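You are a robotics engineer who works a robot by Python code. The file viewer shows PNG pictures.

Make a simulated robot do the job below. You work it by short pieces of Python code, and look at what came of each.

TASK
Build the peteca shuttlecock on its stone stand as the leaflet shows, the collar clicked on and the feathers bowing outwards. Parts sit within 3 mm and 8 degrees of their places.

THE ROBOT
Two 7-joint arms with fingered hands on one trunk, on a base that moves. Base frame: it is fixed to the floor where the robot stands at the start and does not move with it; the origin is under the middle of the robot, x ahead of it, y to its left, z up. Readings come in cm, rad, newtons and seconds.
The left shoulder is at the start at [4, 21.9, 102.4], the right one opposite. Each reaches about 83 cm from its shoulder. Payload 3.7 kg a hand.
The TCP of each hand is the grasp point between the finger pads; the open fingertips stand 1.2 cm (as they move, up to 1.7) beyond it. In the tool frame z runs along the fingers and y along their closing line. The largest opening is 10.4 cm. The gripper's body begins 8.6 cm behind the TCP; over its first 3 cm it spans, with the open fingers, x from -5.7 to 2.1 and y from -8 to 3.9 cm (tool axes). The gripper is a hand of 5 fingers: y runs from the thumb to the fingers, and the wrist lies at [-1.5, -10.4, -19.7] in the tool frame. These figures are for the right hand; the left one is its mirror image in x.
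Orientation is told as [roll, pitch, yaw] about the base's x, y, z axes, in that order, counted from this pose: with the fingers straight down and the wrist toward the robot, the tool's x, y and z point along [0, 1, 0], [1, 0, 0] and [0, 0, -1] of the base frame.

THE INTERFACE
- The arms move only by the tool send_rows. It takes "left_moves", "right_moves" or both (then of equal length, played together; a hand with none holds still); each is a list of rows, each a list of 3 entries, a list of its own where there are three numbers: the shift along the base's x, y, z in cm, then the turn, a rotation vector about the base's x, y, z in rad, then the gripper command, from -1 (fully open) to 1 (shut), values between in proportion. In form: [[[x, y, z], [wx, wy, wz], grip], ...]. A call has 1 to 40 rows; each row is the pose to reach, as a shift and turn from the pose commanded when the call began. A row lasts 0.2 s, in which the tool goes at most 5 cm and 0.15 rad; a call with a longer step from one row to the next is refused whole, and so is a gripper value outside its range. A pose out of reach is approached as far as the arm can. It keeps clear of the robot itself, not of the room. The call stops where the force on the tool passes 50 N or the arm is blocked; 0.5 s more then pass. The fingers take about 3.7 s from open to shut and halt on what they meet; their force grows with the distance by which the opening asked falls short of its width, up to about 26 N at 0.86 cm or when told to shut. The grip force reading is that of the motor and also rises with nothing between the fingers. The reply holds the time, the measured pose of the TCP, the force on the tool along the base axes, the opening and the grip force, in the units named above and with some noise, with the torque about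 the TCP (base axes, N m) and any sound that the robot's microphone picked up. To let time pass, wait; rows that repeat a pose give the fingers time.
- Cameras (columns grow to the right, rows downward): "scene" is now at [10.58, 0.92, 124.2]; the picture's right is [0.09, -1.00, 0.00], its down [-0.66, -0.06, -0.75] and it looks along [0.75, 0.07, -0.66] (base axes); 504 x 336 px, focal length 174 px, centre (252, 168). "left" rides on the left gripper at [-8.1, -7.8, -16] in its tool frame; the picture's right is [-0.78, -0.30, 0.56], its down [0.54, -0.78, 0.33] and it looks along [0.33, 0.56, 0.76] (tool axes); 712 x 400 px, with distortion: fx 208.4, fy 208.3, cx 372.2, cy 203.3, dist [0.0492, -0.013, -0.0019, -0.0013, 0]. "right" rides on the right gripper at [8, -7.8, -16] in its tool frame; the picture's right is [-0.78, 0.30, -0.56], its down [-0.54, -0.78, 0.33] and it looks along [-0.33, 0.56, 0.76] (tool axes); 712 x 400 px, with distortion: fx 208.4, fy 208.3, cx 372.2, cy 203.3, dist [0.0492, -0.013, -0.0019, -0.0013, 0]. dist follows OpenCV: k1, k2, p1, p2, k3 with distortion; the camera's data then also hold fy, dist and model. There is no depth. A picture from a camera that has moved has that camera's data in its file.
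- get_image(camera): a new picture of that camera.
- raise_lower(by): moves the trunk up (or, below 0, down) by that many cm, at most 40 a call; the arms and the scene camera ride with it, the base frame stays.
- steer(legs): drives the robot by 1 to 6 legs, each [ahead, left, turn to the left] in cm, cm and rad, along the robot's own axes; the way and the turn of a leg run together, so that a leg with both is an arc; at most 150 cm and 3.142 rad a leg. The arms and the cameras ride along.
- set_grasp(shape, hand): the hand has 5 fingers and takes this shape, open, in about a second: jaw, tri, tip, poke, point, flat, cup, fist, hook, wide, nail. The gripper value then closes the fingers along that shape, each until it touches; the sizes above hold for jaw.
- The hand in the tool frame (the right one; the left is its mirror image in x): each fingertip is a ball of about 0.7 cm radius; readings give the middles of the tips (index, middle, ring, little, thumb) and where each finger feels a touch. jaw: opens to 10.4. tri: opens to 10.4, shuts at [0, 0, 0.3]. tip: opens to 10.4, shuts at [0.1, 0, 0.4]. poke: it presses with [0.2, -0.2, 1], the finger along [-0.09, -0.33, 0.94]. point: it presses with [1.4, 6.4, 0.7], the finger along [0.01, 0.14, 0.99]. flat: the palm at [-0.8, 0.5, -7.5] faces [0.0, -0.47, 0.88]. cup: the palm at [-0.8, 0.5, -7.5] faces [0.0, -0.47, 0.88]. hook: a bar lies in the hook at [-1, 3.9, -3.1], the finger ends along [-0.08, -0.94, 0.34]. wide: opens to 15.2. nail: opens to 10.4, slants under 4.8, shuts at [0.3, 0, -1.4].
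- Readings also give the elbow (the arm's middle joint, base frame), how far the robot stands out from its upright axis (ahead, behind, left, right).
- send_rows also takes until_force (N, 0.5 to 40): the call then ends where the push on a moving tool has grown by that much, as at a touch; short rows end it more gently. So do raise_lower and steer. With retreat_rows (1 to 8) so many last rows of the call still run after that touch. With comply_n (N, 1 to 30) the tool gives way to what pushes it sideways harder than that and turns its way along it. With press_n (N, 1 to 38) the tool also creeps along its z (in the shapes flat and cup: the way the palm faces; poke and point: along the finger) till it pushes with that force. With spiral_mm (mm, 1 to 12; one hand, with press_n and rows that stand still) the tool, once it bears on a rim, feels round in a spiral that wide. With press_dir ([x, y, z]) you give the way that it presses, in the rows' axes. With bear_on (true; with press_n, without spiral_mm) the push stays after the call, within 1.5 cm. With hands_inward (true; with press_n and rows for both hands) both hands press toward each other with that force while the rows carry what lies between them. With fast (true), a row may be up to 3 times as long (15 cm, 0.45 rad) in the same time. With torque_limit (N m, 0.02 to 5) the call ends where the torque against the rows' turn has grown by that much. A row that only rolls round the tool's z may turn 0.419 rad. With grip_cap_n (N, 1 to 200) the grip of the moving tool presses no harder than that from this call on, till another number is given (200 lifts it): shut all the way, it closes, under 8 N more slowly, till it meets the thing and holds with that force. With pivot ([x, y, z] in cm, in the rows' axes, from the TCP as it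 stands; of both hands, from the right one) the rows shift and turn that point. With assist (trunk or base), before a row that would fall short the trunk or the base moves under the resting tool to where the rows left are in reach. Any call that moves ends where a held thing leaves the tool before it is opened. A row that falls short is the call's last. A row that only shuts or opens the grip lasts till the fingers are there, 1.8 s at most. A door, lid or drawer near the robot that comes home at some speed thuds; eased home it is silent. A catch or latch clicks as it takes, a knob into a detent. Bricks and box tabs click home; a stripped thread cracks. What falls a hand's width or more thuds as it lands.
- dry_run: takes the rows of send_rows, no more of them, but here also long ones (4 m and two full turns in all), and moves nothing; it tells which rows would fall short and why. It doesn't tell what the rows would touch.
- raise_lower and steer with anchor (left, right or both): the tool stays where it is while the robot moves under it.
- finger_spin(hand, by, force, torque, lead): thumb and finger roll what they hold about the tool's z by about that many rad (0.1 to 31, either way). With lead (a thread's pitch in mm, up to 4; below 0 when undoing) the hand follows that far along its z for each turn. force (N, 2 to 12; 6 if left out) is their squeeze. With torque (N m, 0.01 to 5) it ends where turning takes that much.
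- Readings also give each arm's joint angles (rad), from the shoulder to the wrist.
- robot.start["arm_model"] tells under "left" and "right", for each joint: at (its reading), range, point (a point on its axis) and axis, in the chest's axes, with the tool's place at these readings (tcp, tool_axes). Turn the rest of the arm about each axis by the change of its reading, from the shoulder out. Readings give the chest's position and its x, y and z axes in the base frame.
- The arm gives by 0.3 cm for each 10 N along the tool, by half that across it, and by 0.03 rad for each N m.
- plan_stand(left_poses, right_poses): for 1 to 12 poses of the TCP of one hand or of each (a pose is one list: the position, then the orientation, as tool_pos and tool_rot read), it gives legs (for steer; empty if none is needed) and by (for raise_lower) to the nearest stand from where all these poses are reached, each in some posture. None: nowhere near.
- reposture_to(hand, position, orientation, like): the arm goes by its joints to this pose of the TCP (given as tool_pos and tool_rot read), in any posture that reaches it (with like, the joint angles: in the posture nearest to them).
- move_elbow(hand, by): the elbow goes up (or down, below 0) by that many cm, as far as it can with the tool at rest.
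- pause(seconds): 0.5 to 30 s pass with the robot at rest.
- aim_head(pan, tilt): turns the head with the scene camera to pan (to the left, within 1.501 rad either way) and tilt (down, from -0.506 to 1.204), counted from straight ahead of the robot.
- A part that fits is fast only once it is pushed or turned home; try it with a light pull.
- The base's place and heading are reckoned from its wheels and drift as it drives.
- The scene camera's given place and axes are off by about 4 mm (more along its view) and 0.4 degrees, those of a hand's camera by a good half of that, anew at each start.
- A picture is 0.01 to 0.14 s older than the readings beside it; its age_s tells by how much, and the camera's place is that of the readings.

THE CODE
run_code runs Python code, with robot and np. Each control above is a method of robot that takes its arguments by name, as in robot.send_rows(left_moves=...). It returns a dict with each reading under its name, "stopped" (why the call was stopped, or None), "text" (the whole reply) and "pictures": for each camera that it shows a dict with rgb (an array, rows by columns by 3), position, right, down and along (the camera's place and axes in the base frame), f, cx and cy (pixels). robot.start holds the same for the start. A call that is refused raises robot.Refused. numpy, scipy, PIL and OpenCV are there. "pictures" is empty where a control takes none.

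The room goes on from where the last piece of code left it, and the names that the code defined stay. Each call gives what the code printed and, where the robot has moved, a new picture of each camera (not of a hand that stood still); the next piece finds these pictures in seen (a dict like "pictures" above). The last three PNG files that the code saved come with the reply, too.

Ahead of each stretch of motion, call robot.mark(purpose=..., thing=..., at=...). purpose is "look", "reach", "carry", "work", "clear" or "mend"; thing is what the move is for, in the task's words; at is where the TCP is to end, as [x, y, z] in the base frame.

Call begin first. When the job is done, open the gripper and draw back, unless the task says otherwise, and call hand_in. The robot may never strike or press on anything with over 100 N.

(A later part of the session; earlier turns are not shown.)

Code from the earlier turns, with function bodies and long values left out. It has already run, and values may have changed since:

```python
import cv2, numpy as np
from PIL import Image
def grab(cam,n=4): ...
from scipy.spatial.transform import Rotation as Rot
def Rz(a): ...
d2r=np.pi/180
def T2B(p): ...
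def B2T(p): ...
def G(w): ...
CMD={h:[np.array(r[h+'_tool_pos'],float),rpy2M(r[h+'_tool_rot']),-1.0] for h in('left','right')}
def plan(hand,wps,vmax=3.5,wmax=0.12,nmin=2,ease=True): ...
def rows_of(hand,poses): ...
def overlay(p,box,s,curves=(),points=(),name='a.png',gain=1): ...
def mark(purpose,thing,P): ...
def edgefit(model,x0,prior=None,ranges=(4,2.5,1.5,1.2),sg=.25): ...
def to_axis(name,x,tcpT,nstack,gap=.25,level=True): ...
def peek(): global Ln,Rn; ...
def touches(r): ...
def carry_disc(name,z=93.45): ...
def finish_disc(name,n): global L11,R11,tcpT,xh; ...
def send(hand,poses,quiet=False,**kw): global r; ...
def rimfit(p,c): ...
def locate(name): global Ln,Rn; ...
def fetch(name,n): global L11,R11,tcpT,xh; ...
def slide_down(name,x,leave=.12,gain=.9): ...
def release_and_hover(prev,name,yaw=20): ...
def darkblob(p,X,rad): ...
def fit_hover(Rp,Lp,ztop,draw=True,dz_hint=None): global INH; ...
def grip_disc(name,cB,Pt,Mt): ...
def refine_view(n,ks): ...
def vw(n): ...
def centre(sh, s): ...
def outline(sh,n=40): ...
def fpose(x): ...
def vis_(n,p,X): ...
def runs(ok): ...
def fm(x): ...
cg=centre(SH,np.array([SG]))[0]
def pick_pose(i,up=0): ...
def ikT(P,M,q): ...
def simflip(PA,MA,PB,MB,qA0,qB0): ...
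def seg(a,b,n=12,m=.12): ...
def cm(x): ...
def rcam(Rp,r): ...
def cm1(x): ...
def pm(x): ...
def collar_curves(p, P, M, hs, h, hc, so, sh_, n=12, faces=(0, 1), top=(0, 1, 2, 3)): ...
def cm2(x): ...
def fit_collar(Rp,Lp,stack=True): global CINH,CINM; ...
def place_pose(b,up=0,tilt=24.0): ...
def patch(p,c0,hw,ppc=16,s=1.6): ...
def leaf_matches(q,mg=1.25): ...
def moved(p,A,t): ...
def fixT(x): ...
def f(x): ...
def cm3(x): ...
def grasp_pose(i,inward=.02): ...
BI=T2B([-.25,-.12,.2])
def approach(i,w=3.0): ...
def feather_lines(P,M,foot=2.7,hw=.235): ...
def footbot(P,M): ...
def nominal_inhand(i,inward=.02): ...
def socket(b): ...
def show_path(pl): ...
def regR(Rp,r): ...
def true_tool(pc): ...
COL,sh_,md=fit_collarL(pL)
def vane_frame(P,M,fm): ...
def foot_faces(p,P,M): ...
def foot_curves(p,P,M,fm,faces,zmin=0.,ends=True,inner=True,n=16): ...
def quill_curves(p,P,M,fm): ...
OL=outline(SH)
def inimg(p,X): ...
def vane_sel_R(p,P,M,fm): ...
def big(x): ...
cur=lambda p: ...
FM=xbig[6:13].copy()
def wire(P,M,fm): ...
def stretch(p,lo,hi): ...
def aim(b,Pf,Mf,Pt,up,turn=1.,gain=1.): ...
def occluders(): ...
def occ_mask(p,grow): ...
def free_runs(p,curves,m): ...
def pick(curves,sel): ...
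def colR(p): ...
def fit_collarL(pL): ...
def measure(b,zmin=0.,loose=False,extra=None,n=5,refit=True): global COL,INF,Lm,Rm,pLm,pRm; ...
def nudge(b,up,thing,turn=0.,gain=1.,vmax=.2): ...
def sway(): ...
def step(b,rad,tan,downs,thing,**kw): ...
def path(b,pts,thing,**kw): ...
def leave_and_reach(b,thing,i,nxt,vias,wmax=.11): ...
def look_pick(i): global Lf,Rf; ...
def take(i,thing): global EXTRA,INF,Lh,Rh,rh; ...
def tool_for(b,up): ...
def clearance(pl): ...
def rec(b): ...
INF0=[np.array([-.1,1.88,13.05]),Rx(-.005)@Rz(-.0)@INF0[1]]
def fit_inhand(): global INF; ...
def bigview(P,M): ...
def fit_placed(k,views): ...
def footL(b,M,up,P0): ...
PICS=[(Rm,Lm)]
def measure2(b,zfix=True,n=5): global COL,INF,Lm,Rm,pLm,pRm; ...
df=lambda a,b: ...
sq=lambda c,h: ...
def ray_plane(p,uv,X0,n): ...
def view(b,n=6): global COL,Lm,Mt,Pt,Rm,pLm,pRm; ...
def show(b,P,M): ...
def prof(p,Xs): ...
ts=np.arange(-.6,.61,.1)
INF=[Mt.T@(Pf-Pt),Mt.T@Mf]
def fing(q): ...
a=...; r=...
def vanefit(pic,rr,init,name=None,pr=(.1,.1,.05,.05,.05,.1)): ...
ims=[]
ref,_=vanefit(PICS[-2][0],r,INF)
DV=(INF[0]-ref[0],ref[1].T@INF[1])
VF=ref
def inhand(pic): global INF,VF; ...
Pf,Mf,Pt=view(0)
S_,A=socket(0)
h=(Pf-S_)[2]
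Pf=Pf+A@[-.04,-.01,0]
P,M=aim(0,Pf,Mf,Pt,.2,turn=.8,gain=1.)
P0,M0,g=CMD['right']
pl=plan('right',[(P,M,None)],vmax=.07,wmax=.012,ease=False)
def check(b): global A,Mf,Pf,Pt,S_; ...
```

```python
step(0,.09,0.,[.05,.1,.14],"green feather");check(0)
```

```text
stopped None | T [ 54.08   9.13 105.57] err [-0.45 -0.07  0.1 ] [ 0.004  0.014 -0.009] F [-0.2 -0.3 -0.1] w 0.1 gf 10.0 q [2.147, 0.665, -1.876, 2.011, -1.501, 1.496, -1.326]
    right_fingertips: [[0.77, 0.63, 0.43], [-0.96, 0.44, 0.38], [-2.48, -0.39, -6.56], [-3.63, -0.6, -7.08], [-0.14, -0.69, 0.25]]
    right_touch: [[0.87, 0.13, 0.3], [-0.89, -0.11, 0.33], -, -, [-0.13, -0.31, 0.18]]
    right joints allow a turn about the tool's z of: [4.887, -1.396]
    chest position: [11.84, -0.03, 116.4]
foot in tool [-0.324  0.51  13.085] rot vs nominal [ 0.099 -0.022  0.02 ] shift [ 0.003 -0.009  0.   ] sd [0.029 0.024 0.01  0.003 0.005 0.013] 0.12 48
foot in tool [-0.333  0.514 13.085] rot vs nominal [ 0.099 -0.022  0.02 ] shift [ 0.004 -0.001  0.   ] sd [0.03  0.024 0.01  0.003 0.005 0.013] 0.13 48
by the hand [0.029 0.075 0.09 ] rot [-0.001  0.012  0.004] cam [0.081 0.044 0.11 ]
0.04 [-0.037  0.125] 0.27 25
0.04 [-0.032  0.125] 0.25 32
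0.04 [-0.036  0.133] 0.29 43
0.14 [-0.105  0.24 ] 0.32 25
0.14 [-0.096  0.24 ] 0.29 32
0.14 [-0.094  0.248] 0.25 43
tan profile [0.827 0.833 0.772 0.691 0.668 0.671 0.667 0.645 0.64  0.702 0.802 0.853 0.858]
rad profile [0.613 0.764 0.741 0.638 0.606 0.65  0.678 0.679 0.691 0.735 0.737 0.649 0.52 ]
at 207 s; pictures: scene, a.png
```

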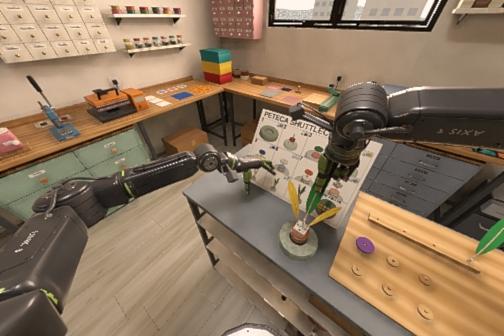

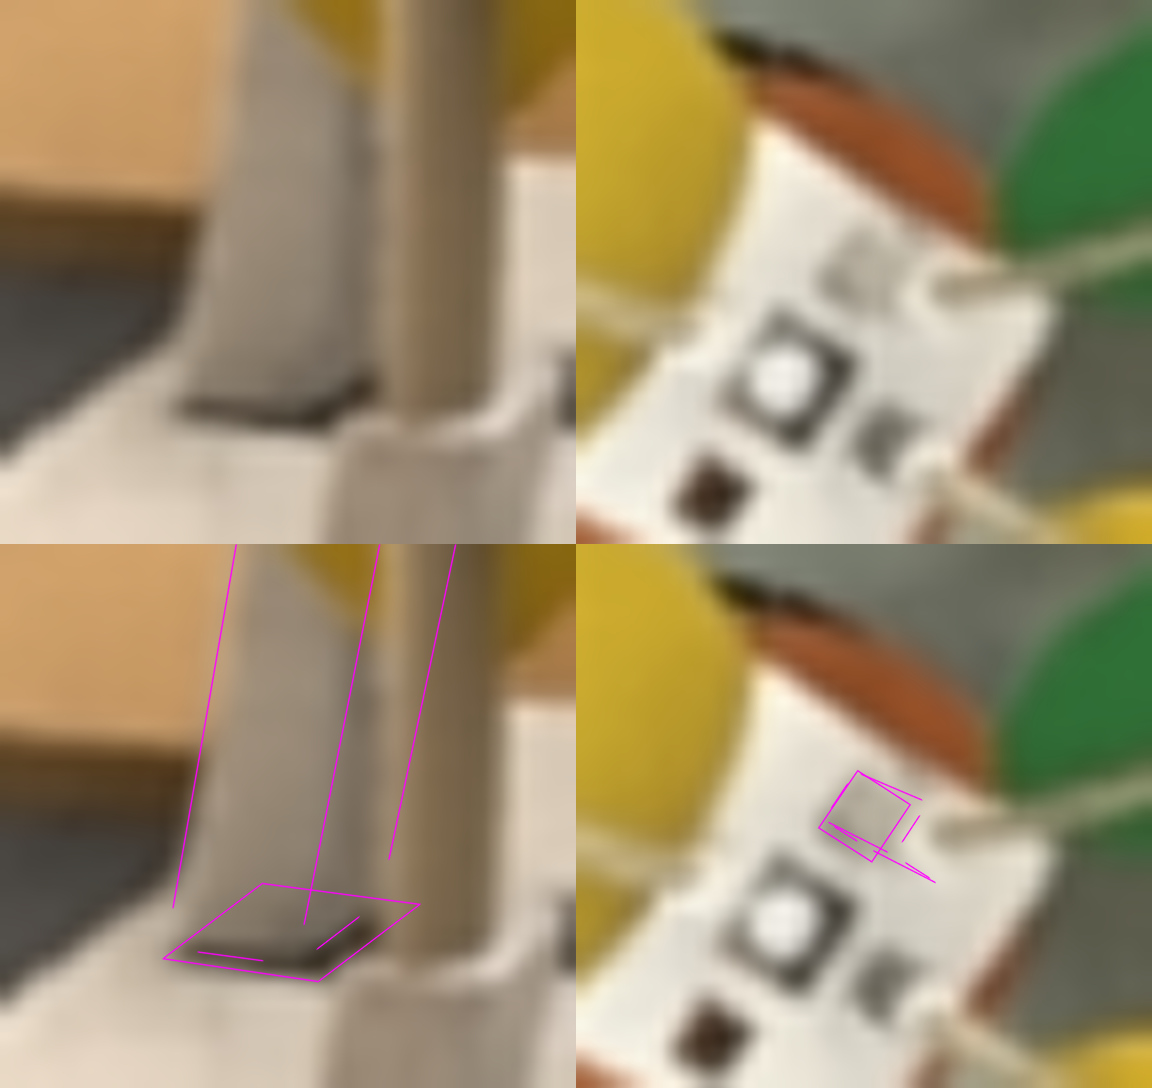

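```python
step(0,0.,-.015,[.06,.14,.23,.32],"green feather",until_force=3);check(0)
```

```text
stopped None | T [ 54.22   9.18 105.29] err [-0.32 -0.    0.14] [ 0.004  0.014 -0.009] F [ 0.3 -0.5 -0.8] w 0.09 gf 10.2 q [2.14, 0.665, -1.88, 2.012, -1.51, 1.491, -1.323]
    right_fingertips: [[0.77, 0.63, 0.43], [-0.96, 0.44, 0.38], [-2.48, -0.39, -6.56], [-3.63, -0.6, -7.08], [-0.14, -0.69, 0.25]]
    right_touch: [[0.82, 0.15, 0.33], [-0.93, -0.12, 0.25], -, -, [-0.16, -0.19, 0.31]]
    right joints allow a turn about the tool's z of: [4.887, -1.396]
    chest position: [11.84, -0.03, 116.4]
foot in tool [-0.381  0.375 13.088] rot vs nominal [ 0.108 -0.027 -0.002] shift [-0.016 -0.021  0.   ] sd [0.041 0.033 0.01  0.004 0.006 0.018] 0.16 46
foot in tool [-0.381  0.37  13.089] rot vs nominal [ 0.109 -0.028 -0.005] shift [ 0.006 -0.001  0.   ] sd [0.033 0.031 0.01  0.005 0.005 0.013] 0.13 45
by the hand [-0.052  0.05  -0.207] rot [0.003 0.021 0.031] cam [0.042 0.083 0.118]
-0.257 [ 0.077 -0.239] 0.2 24
-0.257 [ 0.001 -0.032] 0.53 20
-0.257 [ 0.122 -0.238] 0.13 33
-0.157 [ 0.016 -0.123] 0.28 24
-0.157 [-0.206  0.286] 0.5 22
-0.157 [ 0.061 -0.118] 0.15 31
tan profile [0.682 0.742 0.766 0.735 0.706 0.7   0.706 0.712 0.715 0.752 0.806 0.837 0.849]
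rad profile [0.663 0.81  0.783 0.699 0.673 0.691 0.7   0.716 0.714 0.698 0.723 0.714 0.594]
at 208 s; pictures: scene, right, a.png
```

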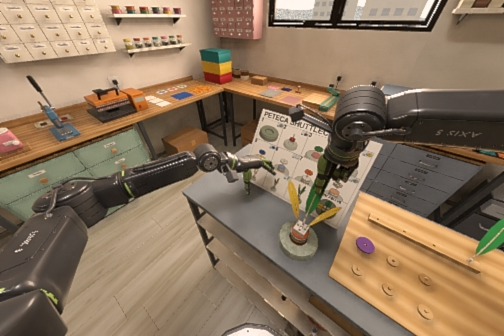

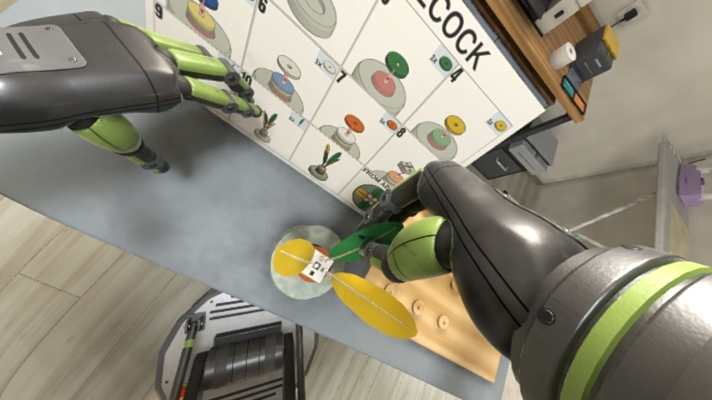

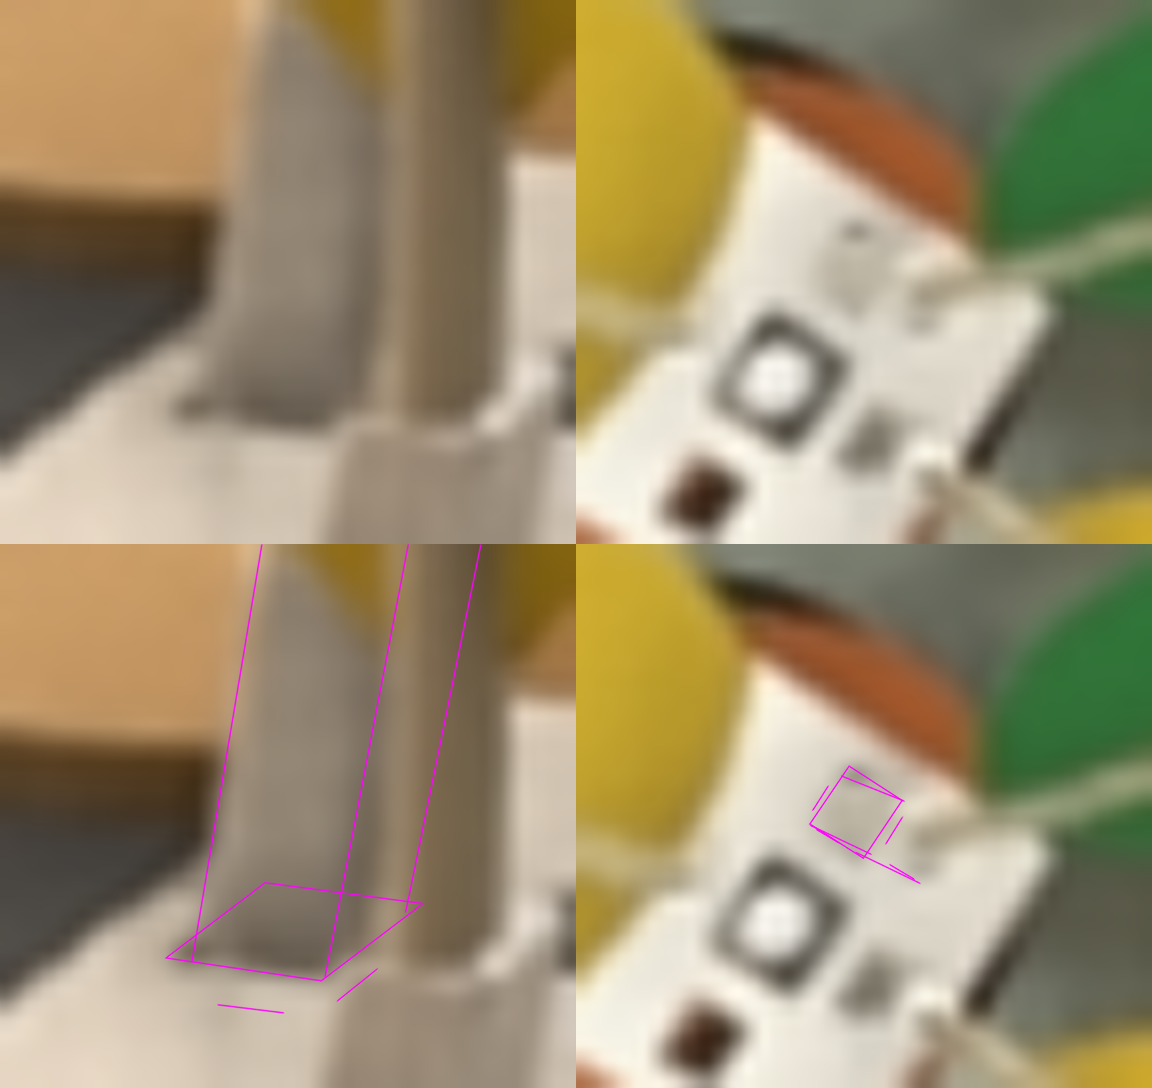

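```python
step(0,0,0,[.08,.18,.3,.45,.62,.8,.98,1.14,1.28,1.39,1.48,1.56,1.62],"green feather",until_force=3.5)
inhand(grab('right',6));Pf,Mf,Pt=view(0);bigview(Pf,Mf)
```

```text
stopped None | T [ 54.35   9.11 103.64] err [-0.19 -0.07  0.11] [ 0.004  0.014 -0.009] F [ 1.  -1.2  2.1] w 0.1 gf 10.1 q [2.129, 0.661, -1.913, 2.03, -1.536, 1.456, -1.3]
    right_fingertips: [[0.87, 0.49, 0.31], [-0.96, 0.44, 0.38], [-2.48, -0.39, -6.56], [-3.63, -0.6, -7.08], [-0.14, -0.69, 0.25]]
    right_touch: [[0.87, 0.06, 0.24], [-0.85, -0.08, 0.28], -, -, [-0.17, -0.22, 0.33]]
    right joints allow a turn about the tool's z of: [4.887, -1.222]
    chest position: [11.83, -0.04, 116.45]
foot in tool [-0.34   0.377 13.09 ] rot vs nominal [ 0.108 -0.026 -0.035] shift [-0.018 -0.008 -0.   ] sd [0.037 0.029 0.01  0.004 0.006 0.016] 0.13 46
foot in tool [-0.339  0.373 13.09 ] rot vs nominal [ 0.108 -0.026 -0.038] shift [ 0.001 -0.002  0.   ] sd [0.03  0.026 0.01  0.004 0.005 0.012] 0.11 46
by the hand [-0.082  0.091 -1.658] rot [0.013 0.021 0.059] cam [-0.004  0.119 -0.004]
at 211 s; pictures: scene, right, a.png, b.png
```

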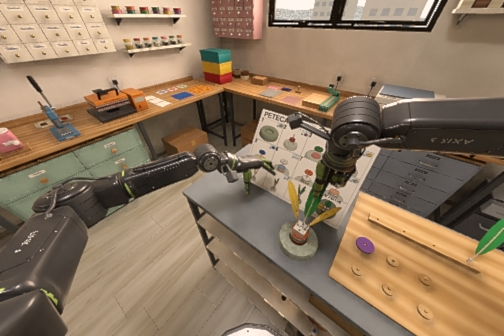

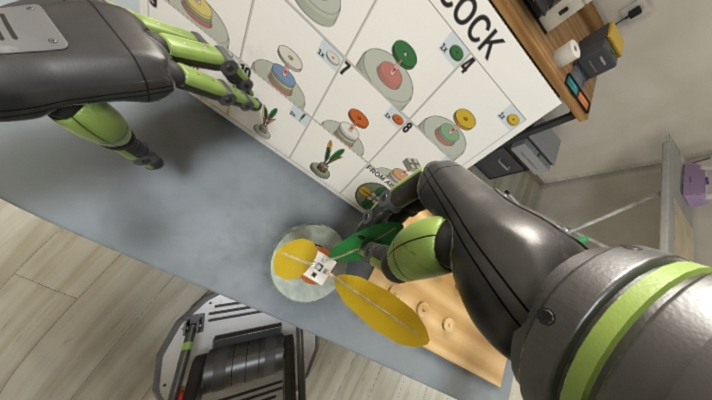

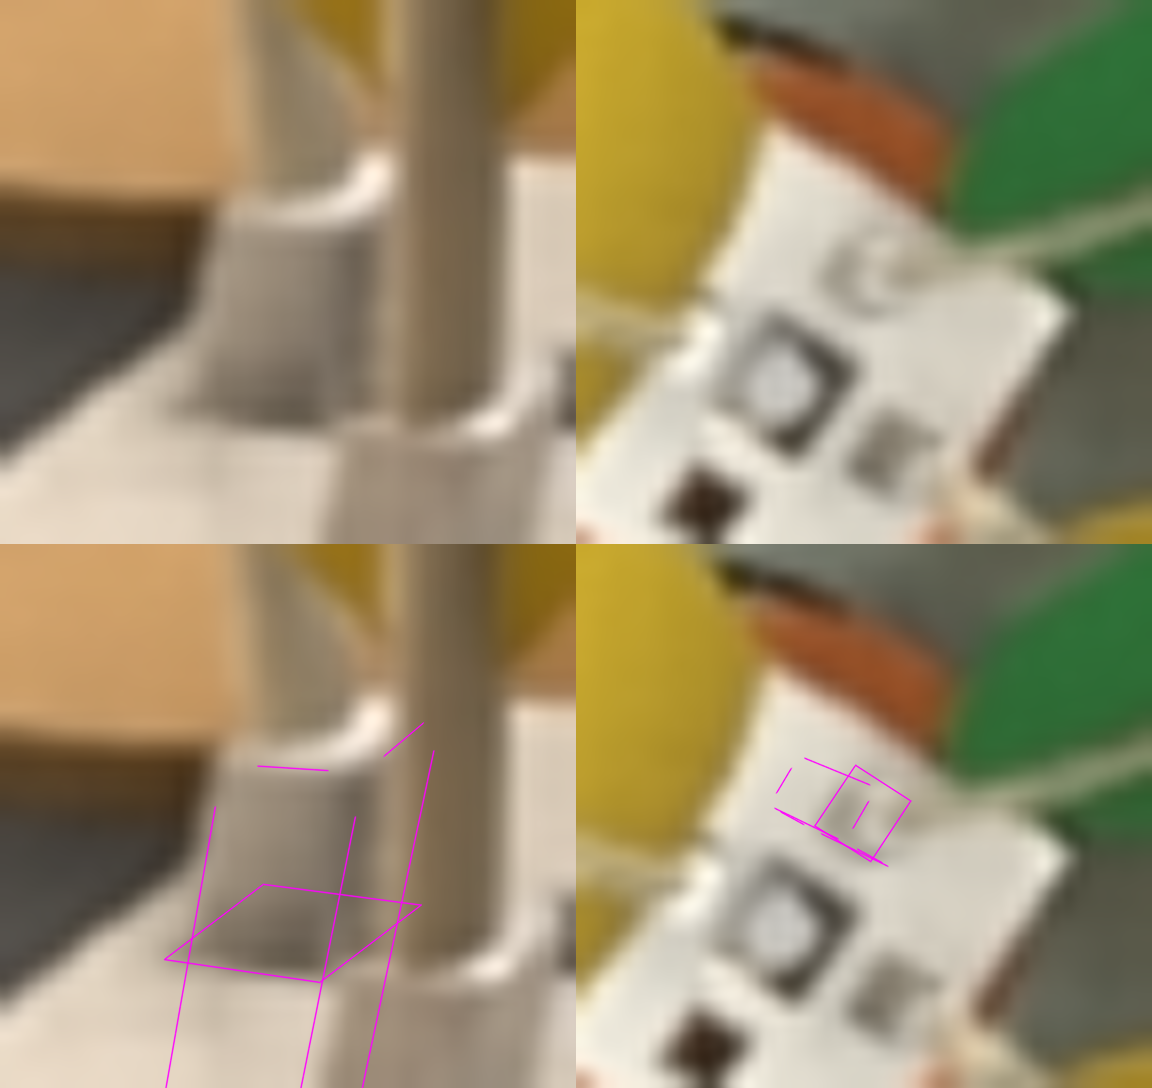

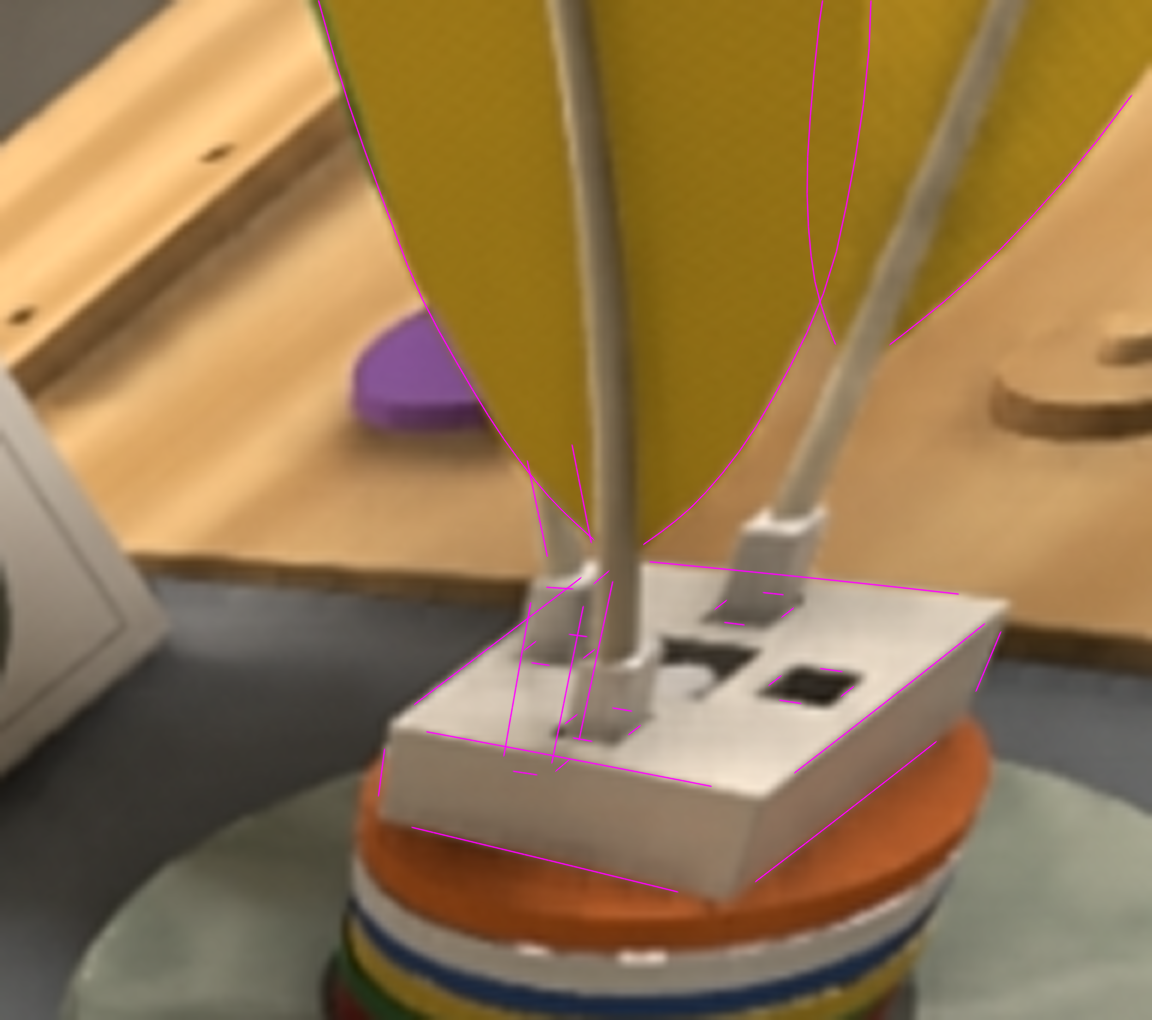

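```python
P0,M0,_=CMD['right'];print(B2T(P0+M0@[0,.7,-7.2]),[B2T(w[0]) for w in approach(3)])
leave_and_reach(0,"green feather",3,"green feather",[(T2B([59.6,3.5,111.8]),None,None),(T2B([67,-17,109.5]),None,None)])
v=look_pick(3)
```

```text
[ 57.149   9.134 110.271] [array([ 75.433, -31.757, 105.241]), array([ 79.533, -31.757, 103.841]), array([ 78.476, -31.778, 100.469]), array([ 77.104, -31.797,  97.578])]
31
stopped None | T [ 76.75 -31.87  97.53] err [-0.36 -0.07 -0.05] [ 0.004  0.005 -0.01 ] F [ 0.2 -0.1 -0.1] w 1.87 gf 0.1 q [2.112, 1.452, -2.07, 1.281, -1.587, 1.435, -2.772]
    right_fingertips: [[0.75, 1.51, 0.39], [-0.85, 1.6, 0.41], [-2.5, -0.71, -5.5], [-3.74, -0.77, -6.17], [-0.03, -1.54, 0.28]]
    right joints allow a turn about the tool's z of: [1.745, -0.175]
    chest position: [11.96, -0.34, 116.31]
vane grasp point in tool [-0.145  0.426  0.069] 0.1568537204254935
at 220 s; pictures: scene, right, b.png
```

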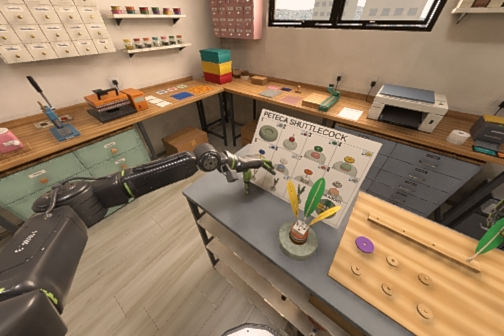

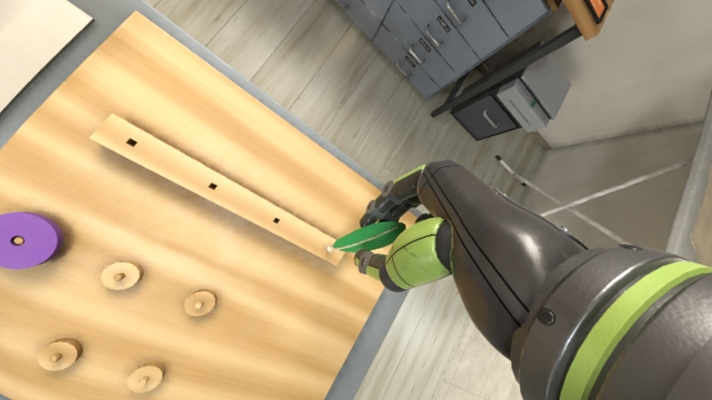

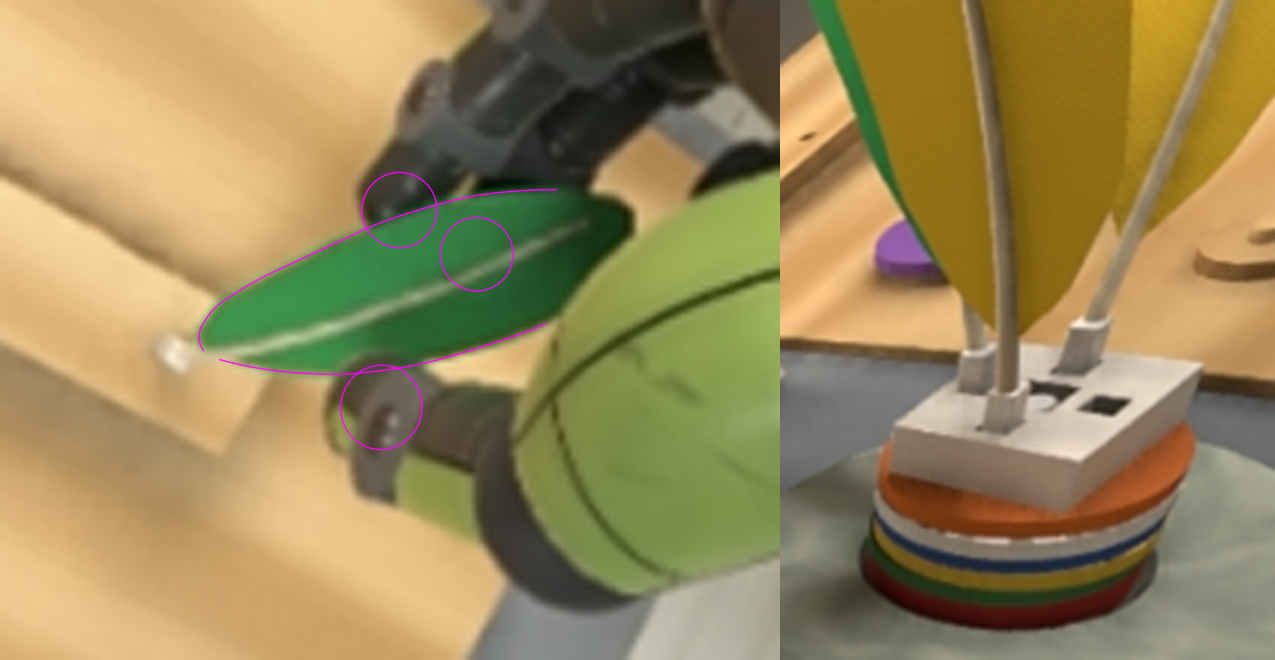

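```python
P0,M0,_=CMD['right'];P=P0+M0@[-.1,.15,-.1]
mark("reach","green feather",P)
send('right',[(P,M0,G(1.4)),(P,M0,1.0),(P,M0,1.0)],grip_cap_n=10);assert len(touches(r))==3
Rg=grab('right',4);rg_=r
P=CMD['right'][0]+[0,0,3.0];mark("carry","green feather",P)
send('right',plan('right',[(P,None,None)],vmax=.5),until_force=5);rh=r;assert not r['stopped']
Rh=grab('right',6);pRh,_,_=rcam(Rh,r);Pth,Mth=true_tool(pRh);EXTRA=(pRh,Pth,Mth)
fit_inhand()
```

```text
stopped None | T [ 76.77 -31.91  97.6 ] err [-0.52 -0.01 -0.  ] [ 0.004  0.005 -0.01 ] F [0.  0.2 0.7] w 0.0 gf 9.6 q [2.108, 1.45, -2.068, 1.272, -1.585, 1.431, -2.78]
    right_mean force: [0.2, -0.02, -0.04]
    right_fingertips: [[0.9, 0.43, 0.41], [-0.7, 0.37, 0.39], [-2.43, -0.78, -6.11], [-3.55, -0.8, -6.72], [0.11, -0.72, 0.3]]
    right_touch: [[0.93, 0.02, 0.45], [-0.88, -0.13, 0.41], -, -, [-0.02, -0.16, 0.15]]
    right joints allow a turn about the tool's z of: [1.745, -0.175]
    chest position: [11.97, -0.35, 116.31]
stopped None | T [ 77.09 -31.94 100.61] err [-0.2  -0.04  0.01] [ 0.004  0.005 -0.01 ] F [-0.2 -0.4 -0.6] w 0.0 gf 10.5 q [2.149, 1.429, -2.023, 1.243, -1.595, 1.517, -2.794]
    right_fingertips: [[0.76, 0.62, 0.42], [-0.7, 0.37, 0.39], [-2.47, -0.38, -6.55], [-3.65, -0.57, -7.01], [0.08, -0.69, 0.19]]
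    right_touch: [[0.88, 0.07, 0.43], [-0.8, -0.16, 0.36], -, -, [0.02, -0.16, 0.34]]
    right joints allow a turn about the tool's z of: [1.745, -0.175]
    chest position: [11.97, -0.34, 116.31]
-0.03 [-0.076  2.121 12.989] [ 0.644 -0.016 -0.     0.022 -0.115 -0.381] 0.14 50 59
0 [ 0.101  1.439 13.122] [ 0.491 -0.031  0.023  0.037 -0.059 -0.276] 0.17 52 59
0.03 [ 0.115  1.48  13.113] [ 0.506 -0.028  0.019  0.005 -0.057 -0.292] 0.16 53 60
0.06 [ 0.036  0.804 13.16 ] [ 0.127 -0.002 -0.003  0.024  0.003  0.027] 0.13 60 60
0.09 [ 0.034  0.807 13.164] [ 0.119  0.008  0.001 -0.006  0.003  0.032] 0.11 60 60
in hand [ 0.034  0.807 13.164]
at 224 s; pictures: scene, right, b.png
```

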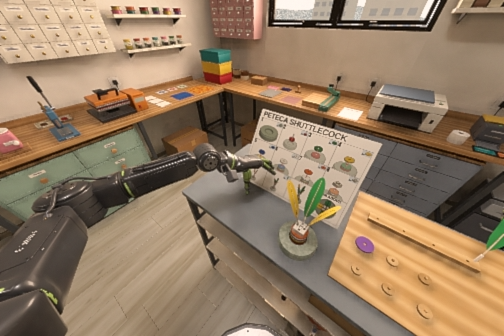

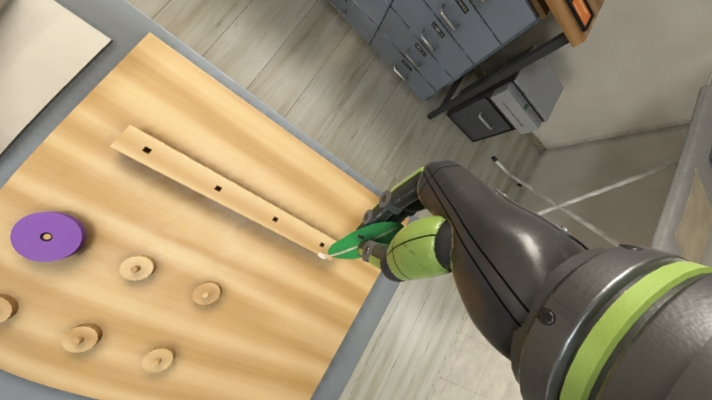

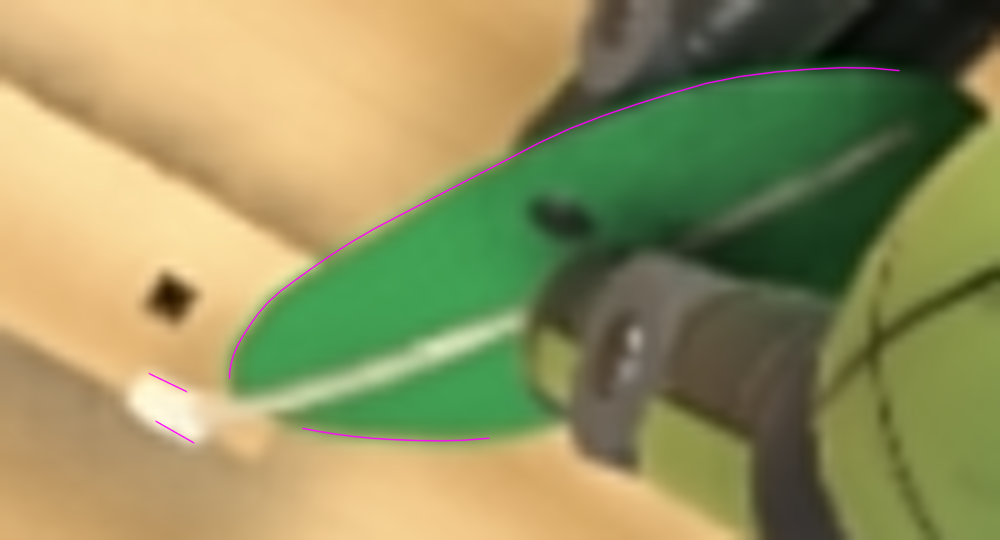

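```python
ref,_=vanefit(Rh,r,INF,pr=(.05,.05,.01,.05,.05,.02));print(INF[0]-ref[0]);VF=ref
Pe,Me=tool_for(180,.6);S_,A=socket(180);Pe=Pe+A[:,0]*1.0-BI
print(B2T(Pe),B2T(BI),B2T(Me[:,2]))
M0=CMD['right'][1]
Ry_=lambda a:Rz(a*d2r)@Me
wps=[(T2B([69,-25,106]),Ry_(152),None),(T2B([56,-14,108.5]),Ry_(105),None),(T2B([43.5,-3,108]),Ry_(52),None),(T2B([40.8,7.8,107.2]),Ry_(8),None),(Pe,Me,None)]
pl=plan('right',wps,vmax=2.3,wmax=.12);print(len(pl))
rows=rows_of('right',pl)
for p,row in zip(pl,rows): print(B2T(p[0]),B2T(p[0]+p[1]@INF[0]),np.round(row[1],2),round(np.linalg.norm(row[1]),3))
print(clearance(pl));print(robot.dry_run(right_moves=rows)['text'])
```

```text
foot in tool [ 0.037  0.8   13.164] rot vs nominal [0.085 0.004 0.028] shift [ 0.003 -0.003  0.   ] sd [0.031 0.023 0.01  0.003 0.005 0.013] 0.11 48
[-0.002  0.007 -0.   ]
[ 44.917   9.304 105.963] [-0.25 -0.12  0.2 ] [ 0.289 -0.002 -0.957]
32
[ 76.848 -31.531 100.981] [ 72.037 -31.443  88.701] [ 0.   -0.01 -0.03] 0.027
[ 75.968 -30.804 101.725] [ 71.37  -30.502  89.367] [ 0.   -0.02 -0.08] 0.08
[ 74.629 -29.695 102.801] [ 70.375 -29.092  90.331] [ 0.01 -0.05 -0.15] 0.16
[ 73.12  -28.441 103.899] [ 69.276 -27.537  91.315] [ 0.01 -0.08 -0.24] 0.249
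[ 71.561 -27.142 104.868] [ 68.163 -25.968  92.179] [ 0.01 -0.11 -0.32] 0.339
[ 69.946 -25.792 105.656] [ 67.025 -24.384  92.872] [ 0.01 -0.13 -0.41] 0.431
[ 68.278 -24.395 106.224] [ 65.72  -22.748  93.391] [ 0.01 -0.15 -0.51] 0.53
[ 66.598 -22.986 106.722] [ 64.232 -21.072  93.888] [ 0.   -0.15 -0.62] 0.634
[ 64.911 -21.57  107.178] [ 62.762 -19.416  94.345] [-0.   -0.15 -0.72] 0.738
[ 63.219 -20.146 107.586] [ 61.308 -17.778  94.753] [-0.01 -0.15 -0.83] 0.841
[ 61.522 -18.713 107.935] [ 59.869 -16.158  95.102] [-0.02 -0.15 -0.93] 0.944
[ 59.82  -17.269 108.213] [ 58.445 -14.555  95.38 ] [-0.03 -0.15 -1.04] 1.049
[ 58.115 -15.816 108.406] [ 57.038 -12.97   95.573] [-0.04 -0.15 -1.14] 1.154
[ 56.409 -14.353 108.496] [ 55.649 -11.407  95.663] [-0.05 -0.15 -1.25] 1.263
[ 54.706 -12.929 108.493] [54.292 -9.914 95.659] [-0.06 -0.15 -1.37] 1.378
[ 52.929 -11.552 108.463] [52.864 -8.51  95.63 ] [-0.07 -0.15 -1.48] 1.492
[ 51.129 -10.205 108.414] [51.411 -7.175 95.581] [-0.08 -0.15 -1.6 ] 1.606
[ 49.334  -8.851 108.351] [49.961 -5.874 95.518] [-0.09 -0.15 -1.71] 1.72
[ 47.594  -7.47  108.275] [48.566 -4.587 95.441] [-0.1  -0.15 -1.83] 1.837
[ 46.018  -6.082 108.19 ] [47.32  -3.332 95.357] [-0.11 -0.14 -1.95] 1.954
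[ 44.68   -4.683 108.103] [46.295 -2.104 95.27 ] [-0.12 -0.14 -2.06] 2.07
[ 43.653  -3.268 108.016] [45.559 -0.896 95.183] [-0.13 -0.13 -2.18] 2.187
[ 42.879  -1.764 107.934] [45.05   0.369 95.101] [-0.14 -0.13 -2.3 ] 2.304
[ 42.159  -0.079 107.854] [44.564  1.785 95.021] [-0.15 -0.12 -2.41] 2.421
[ 41.531   1.706 107.766] [44.138  3.275 94.933] [-0.16 -0.12 -2.53] 2.538
[ 41.044   3.504 107.66 ] [43.817  4.758 94.827] [-0.17 -0.11 -2.65] 2.655
[ 40.743   5.231 107.526] [43.643  6.151 94.693] [-0.18 -0.11 -2.76] 2.772
[ 40.675   6.799 107.355] [43.663  7.374 94.522] [-0.2  -0.1  -2.88] 2.889
[ 41.141   8.256 107.055] [44.175  8.485 94.222] [-0.21 -0.09 -2.99] 3.003
[ 42.983   8.917 106.502] [46.026  8.96  93.669] [-0.21 -0.08 -3.06] 3.064
[ 44.272   9.177 106.142] [47.314  9.119 93.309] [-0.22 -0.08 -3.09] 3.097
[ 44.917   9.304 105.963] [47.958  9.195 93.13 ] [-0.22 -0.08 -3.11] 3.114
min clearance: feather, hand, leaflet [ 1.98   3.598 18.747]
[[ 42.035  39.889  99.     72.037 -31.443  88.701]
 [ 40.823  38.687  99.     71.37  -30.502  89.367]
 [ 39.004  36.891  99.     70.375 -29.092  90.331]
 [ 37.005  34.91   99.     69.276 -27.537  91.315]
 [ 34.993  32.909  99.     68.163 -25.968  92.179]
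 [ 32.976  30.864  99.     67.025 -24.384  92.872]
 [ 30.919  28.825  99.     65.72  -22.748  93.391]
 [ 28.822  26.897  99.     64.232 -21.072  93.888]
 [ 26.635  25.019  99.     62.762 -19.416  94.345]
 [ 24.486  23.191  99.     61.308 -17.778  94.753]
 [ 22.39   21.412  99.     59.869 -16.158  95.102]
 [ 20.357  19.68   99.     58.445 -14.555  95.38 ]
 [ 18.402  17.914  99.     57.038 -12.97   95.573]
 [ 16.551  16.092  99.     55.649 -11.407  95.663]
 [ 14.87   14.379  99.     54.292  -9.914  95.659]
 [ 13.139  12.597  99.     52.864  -8.51   95.63 ]
 [ 11.61   10.975  99.     51.411  -7.175  95.581]
 [ 10.275   9.565  99.     49.961  -5.874  95.518]
 [  9.173   8.409  99.     48.566  -4.587  95.441]
 [  8.265   7.483  99.     47.32   -3.332  95.357]
 [  7.533   6.815  38.37   46.295  -2.104  95.27 ]
 [  6.872   6.192  22.327  45.559  -0.896  95.183]
 [  6.113   5.592  22.788  45.05    0.369  95.101]
 [  5.339   5.134  23.228  44.564   1.785  95.021]
 [  4.768   4.947  23.603  44.138   3.275  94.933]
 [  4.51    5.108  23.864  43.817   4.758  94.827]
 [  4.539   5.515  23.96   43.643   6.151  94.693]
 [  4.694   5.946  23.842  43.663   7.374  94.522]
 [  4.615   6.07   23.157  44.175   8.485  94.222]
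 [  3.375   4.919  20.989  46.026   8.96   93.669]
 [  2.502   4.091  19.493  47.314   9.119  93.309]
 [  1.98    3.598  18.747  47.958   9.195  93.13 ]]
every row is in reach
right fingertips at the last pose, as now bent (base frame): [[41.3, 17.8, 105.5], [41.0, 19.4, 105.5], [39.3, 20.8, 112.4], [39.0, 22.0, 112.8], [42.2, 18.8, 106.1]]
at 224 s; pictures: scene
```

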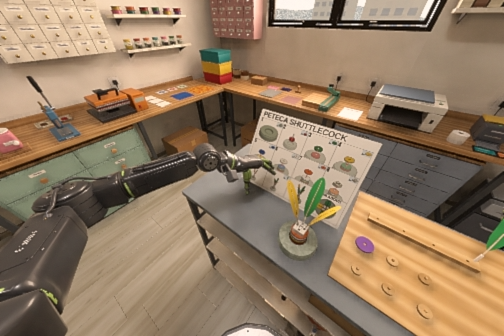

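```python
Pe,Me=tool_for(180,.75);Pe=Pe+A[:,0]*.4-BI
wps=[(T2B([69,-25,106]),Ry_(152),None),(T2B([56,-14,108.5]),Ry_(105),None),(T2B([44,-2.6,108]),Ry_(52),None),(T2B([41.6,7.6,107.3]),Ry_(10),None),(Pe,Me,None)]
pl=plan('right',wps,vmax=2.2,wmax=.11);print(len(pl));clearance(pl)
assert 'every row' in robot.dry_run(right_moves=rows_of('right',pl))['text']
mark("carry","green feather",Pe);send('right',pl)
DV=(np.zeros(3),np.eye(3))
inhand(grab('right',6));Pf,Mf,Pt=view(180);bigview(Pf,Mf)
```

```text
34
min clearance: feather, hand, leaflet [ 1.541  3.442 18.233]
stopped None | T [ 45.04   9.16 106.22] err [-0.47 -0.11  0.11] [-0.005 -0.005 -0.01 ] F [ 0.5  0.4 -0.1] w 0.0 gf 9.9 q [2.435, 0.361, -2.251, 1.869, -0.454, 1.204, 1.442]
    right_fingertips: [[0.91, 0.67, 0.35], [-0.7, 0.37, 0.39], [-2.47, -0.38, -6.55], [-3.65, -0.57, -7.01], [-0.01, -0.71, 0.32]]
    right_touch: [[0.89, 0.1, 0.4], [-0.75, -0.12, 0.39], -, -, [-0.02, -0.19, 0.32]]
    right joints allow a turn about the tool's z of: [1.047, -3.665]
    chest position: [11.8, -0.05, 116.54]
foot in tool [ 0.147  0.493 13.179] rot vs nominal [0.109 0.012 0.031] shift [0.014 0.003 0.   ] sd [0.032 0.027 0.01  0.004 0.006 0.014] 0.14 48
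foot in tool [ 0.136  0.502 13.179] rot vs nominal [0.109 0.011 0.035] shift [-0.003  0.002 -0.   ] sd [0.031 0.027 0.01  0.005 0.006 0.015] 0.15 49
collar moved [ 0.004 -0.059  0.     0.003]
by the hand [0.156 0.109 0.639] rot [ 0.01   0.032 -0.017] cam [-0.048  0.08   0.032]
at 232 s; pictures: scene, right, a.png, b.png
```

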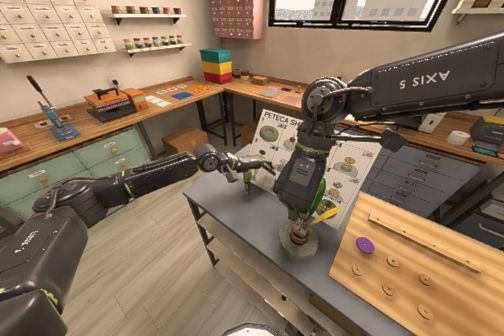

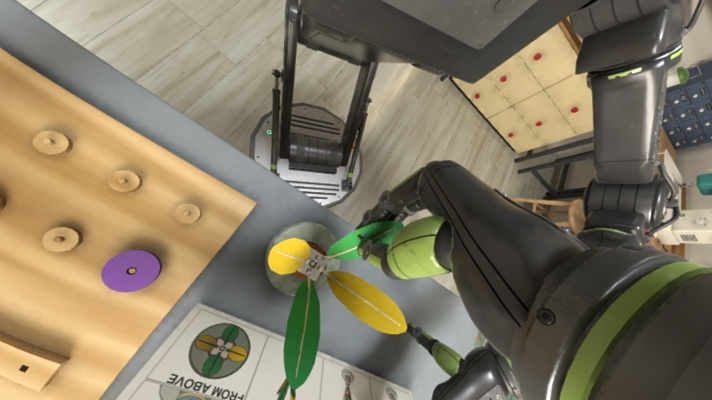

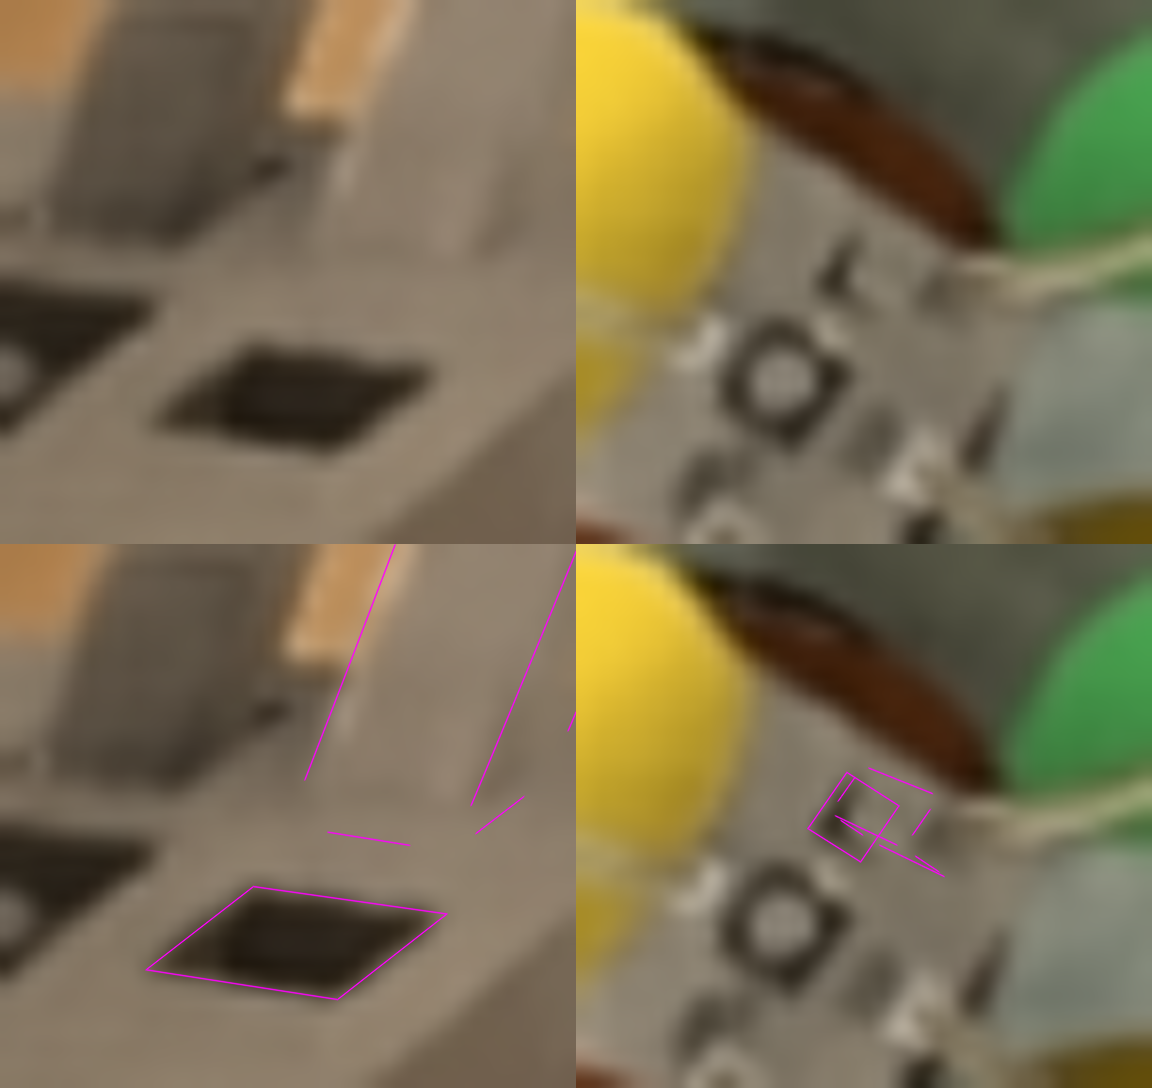

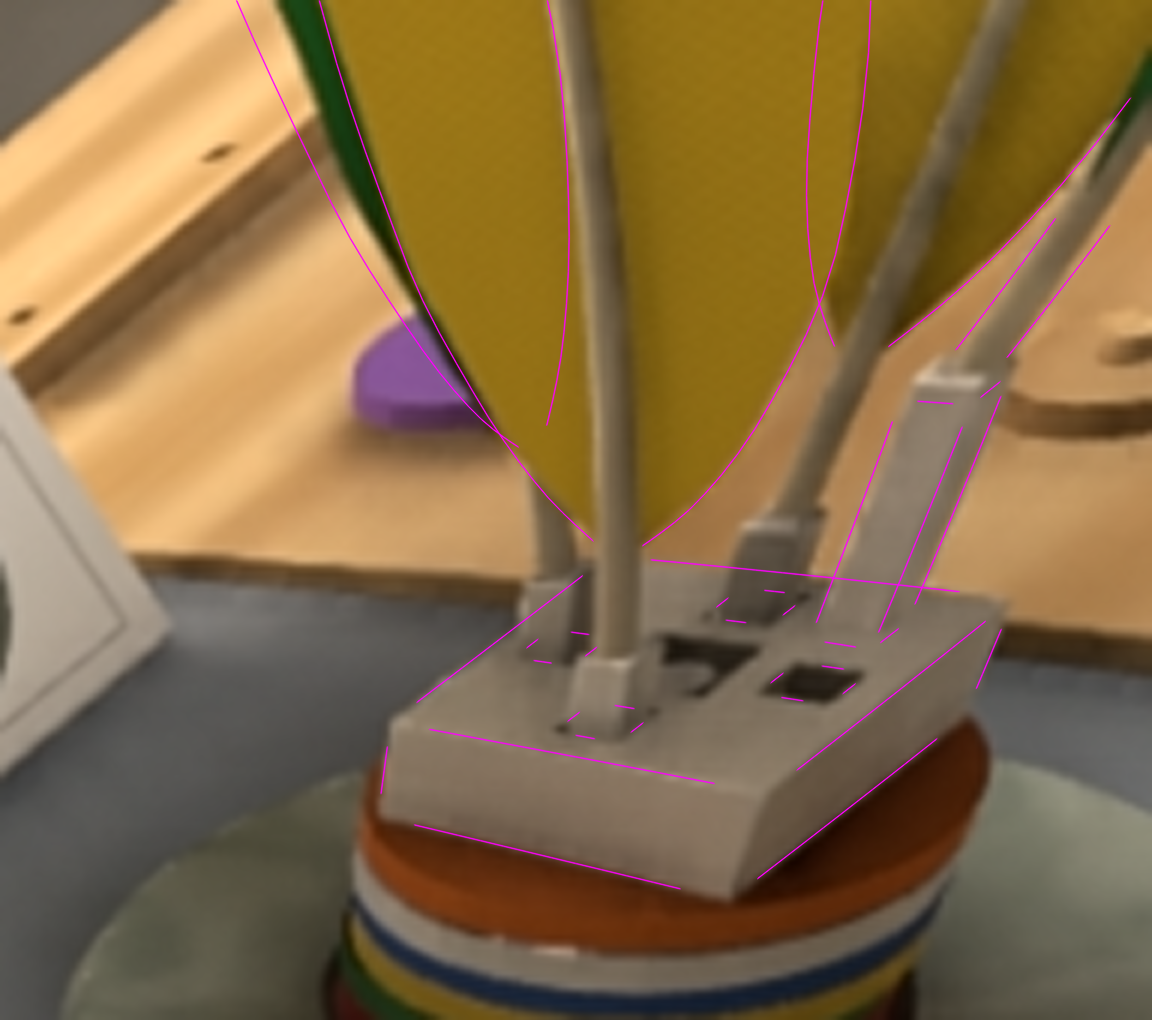

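```python
Pt,Mt=true_tool(pRm);INF[0]=INF[0]+Mt.T@np.array([0,0,.2])
Pf,Mf,Pt=measure(180,loose=True);S_,A=socket(180)
import shutil;shutil.copy('a.png','b.png')
DV=(INF[0]-VF[0],VF[1].T@INF[1]);print(DV[0],COL)
print('tan profile',np.mean([prof(pRm,np.array([S_+A@[a,t,0] for t in ts])) for a in(0,.1)],0))
print('rad profile',np.mean([prof(pRm,np.array([S_+A@[t,a,0] for t in ts])) for a in(-.15,-.05)],0))
show(180,Pf,Mf)
```

```text
foot-socket (rad,tan,up) [0.162 0.098 0.775] rot [ 0.002  0.034 -0.054] | in hand [ 0.126  0.501 13.084] change [-0.042  0.075  0.095  0.002  0.003  0.037] cam [-0.047  0.07  -0.012] med 0.13 148
[-0.01  -0.001 -0.095] [49.801  8.931 92.73  -0.037]
tan profile [0.397 0.444 0.461 0.461 0.456 0.457 0.395 0.281 0.3   0.42  0.469 0.46  0.449]
rad profile [0.508 0.528 0.444 0.349 0.31  0.404 0.461 0.437 0.444 0.459 0.466 0.437 0.323]
at 232 s; pictures: b.png, a.png
```

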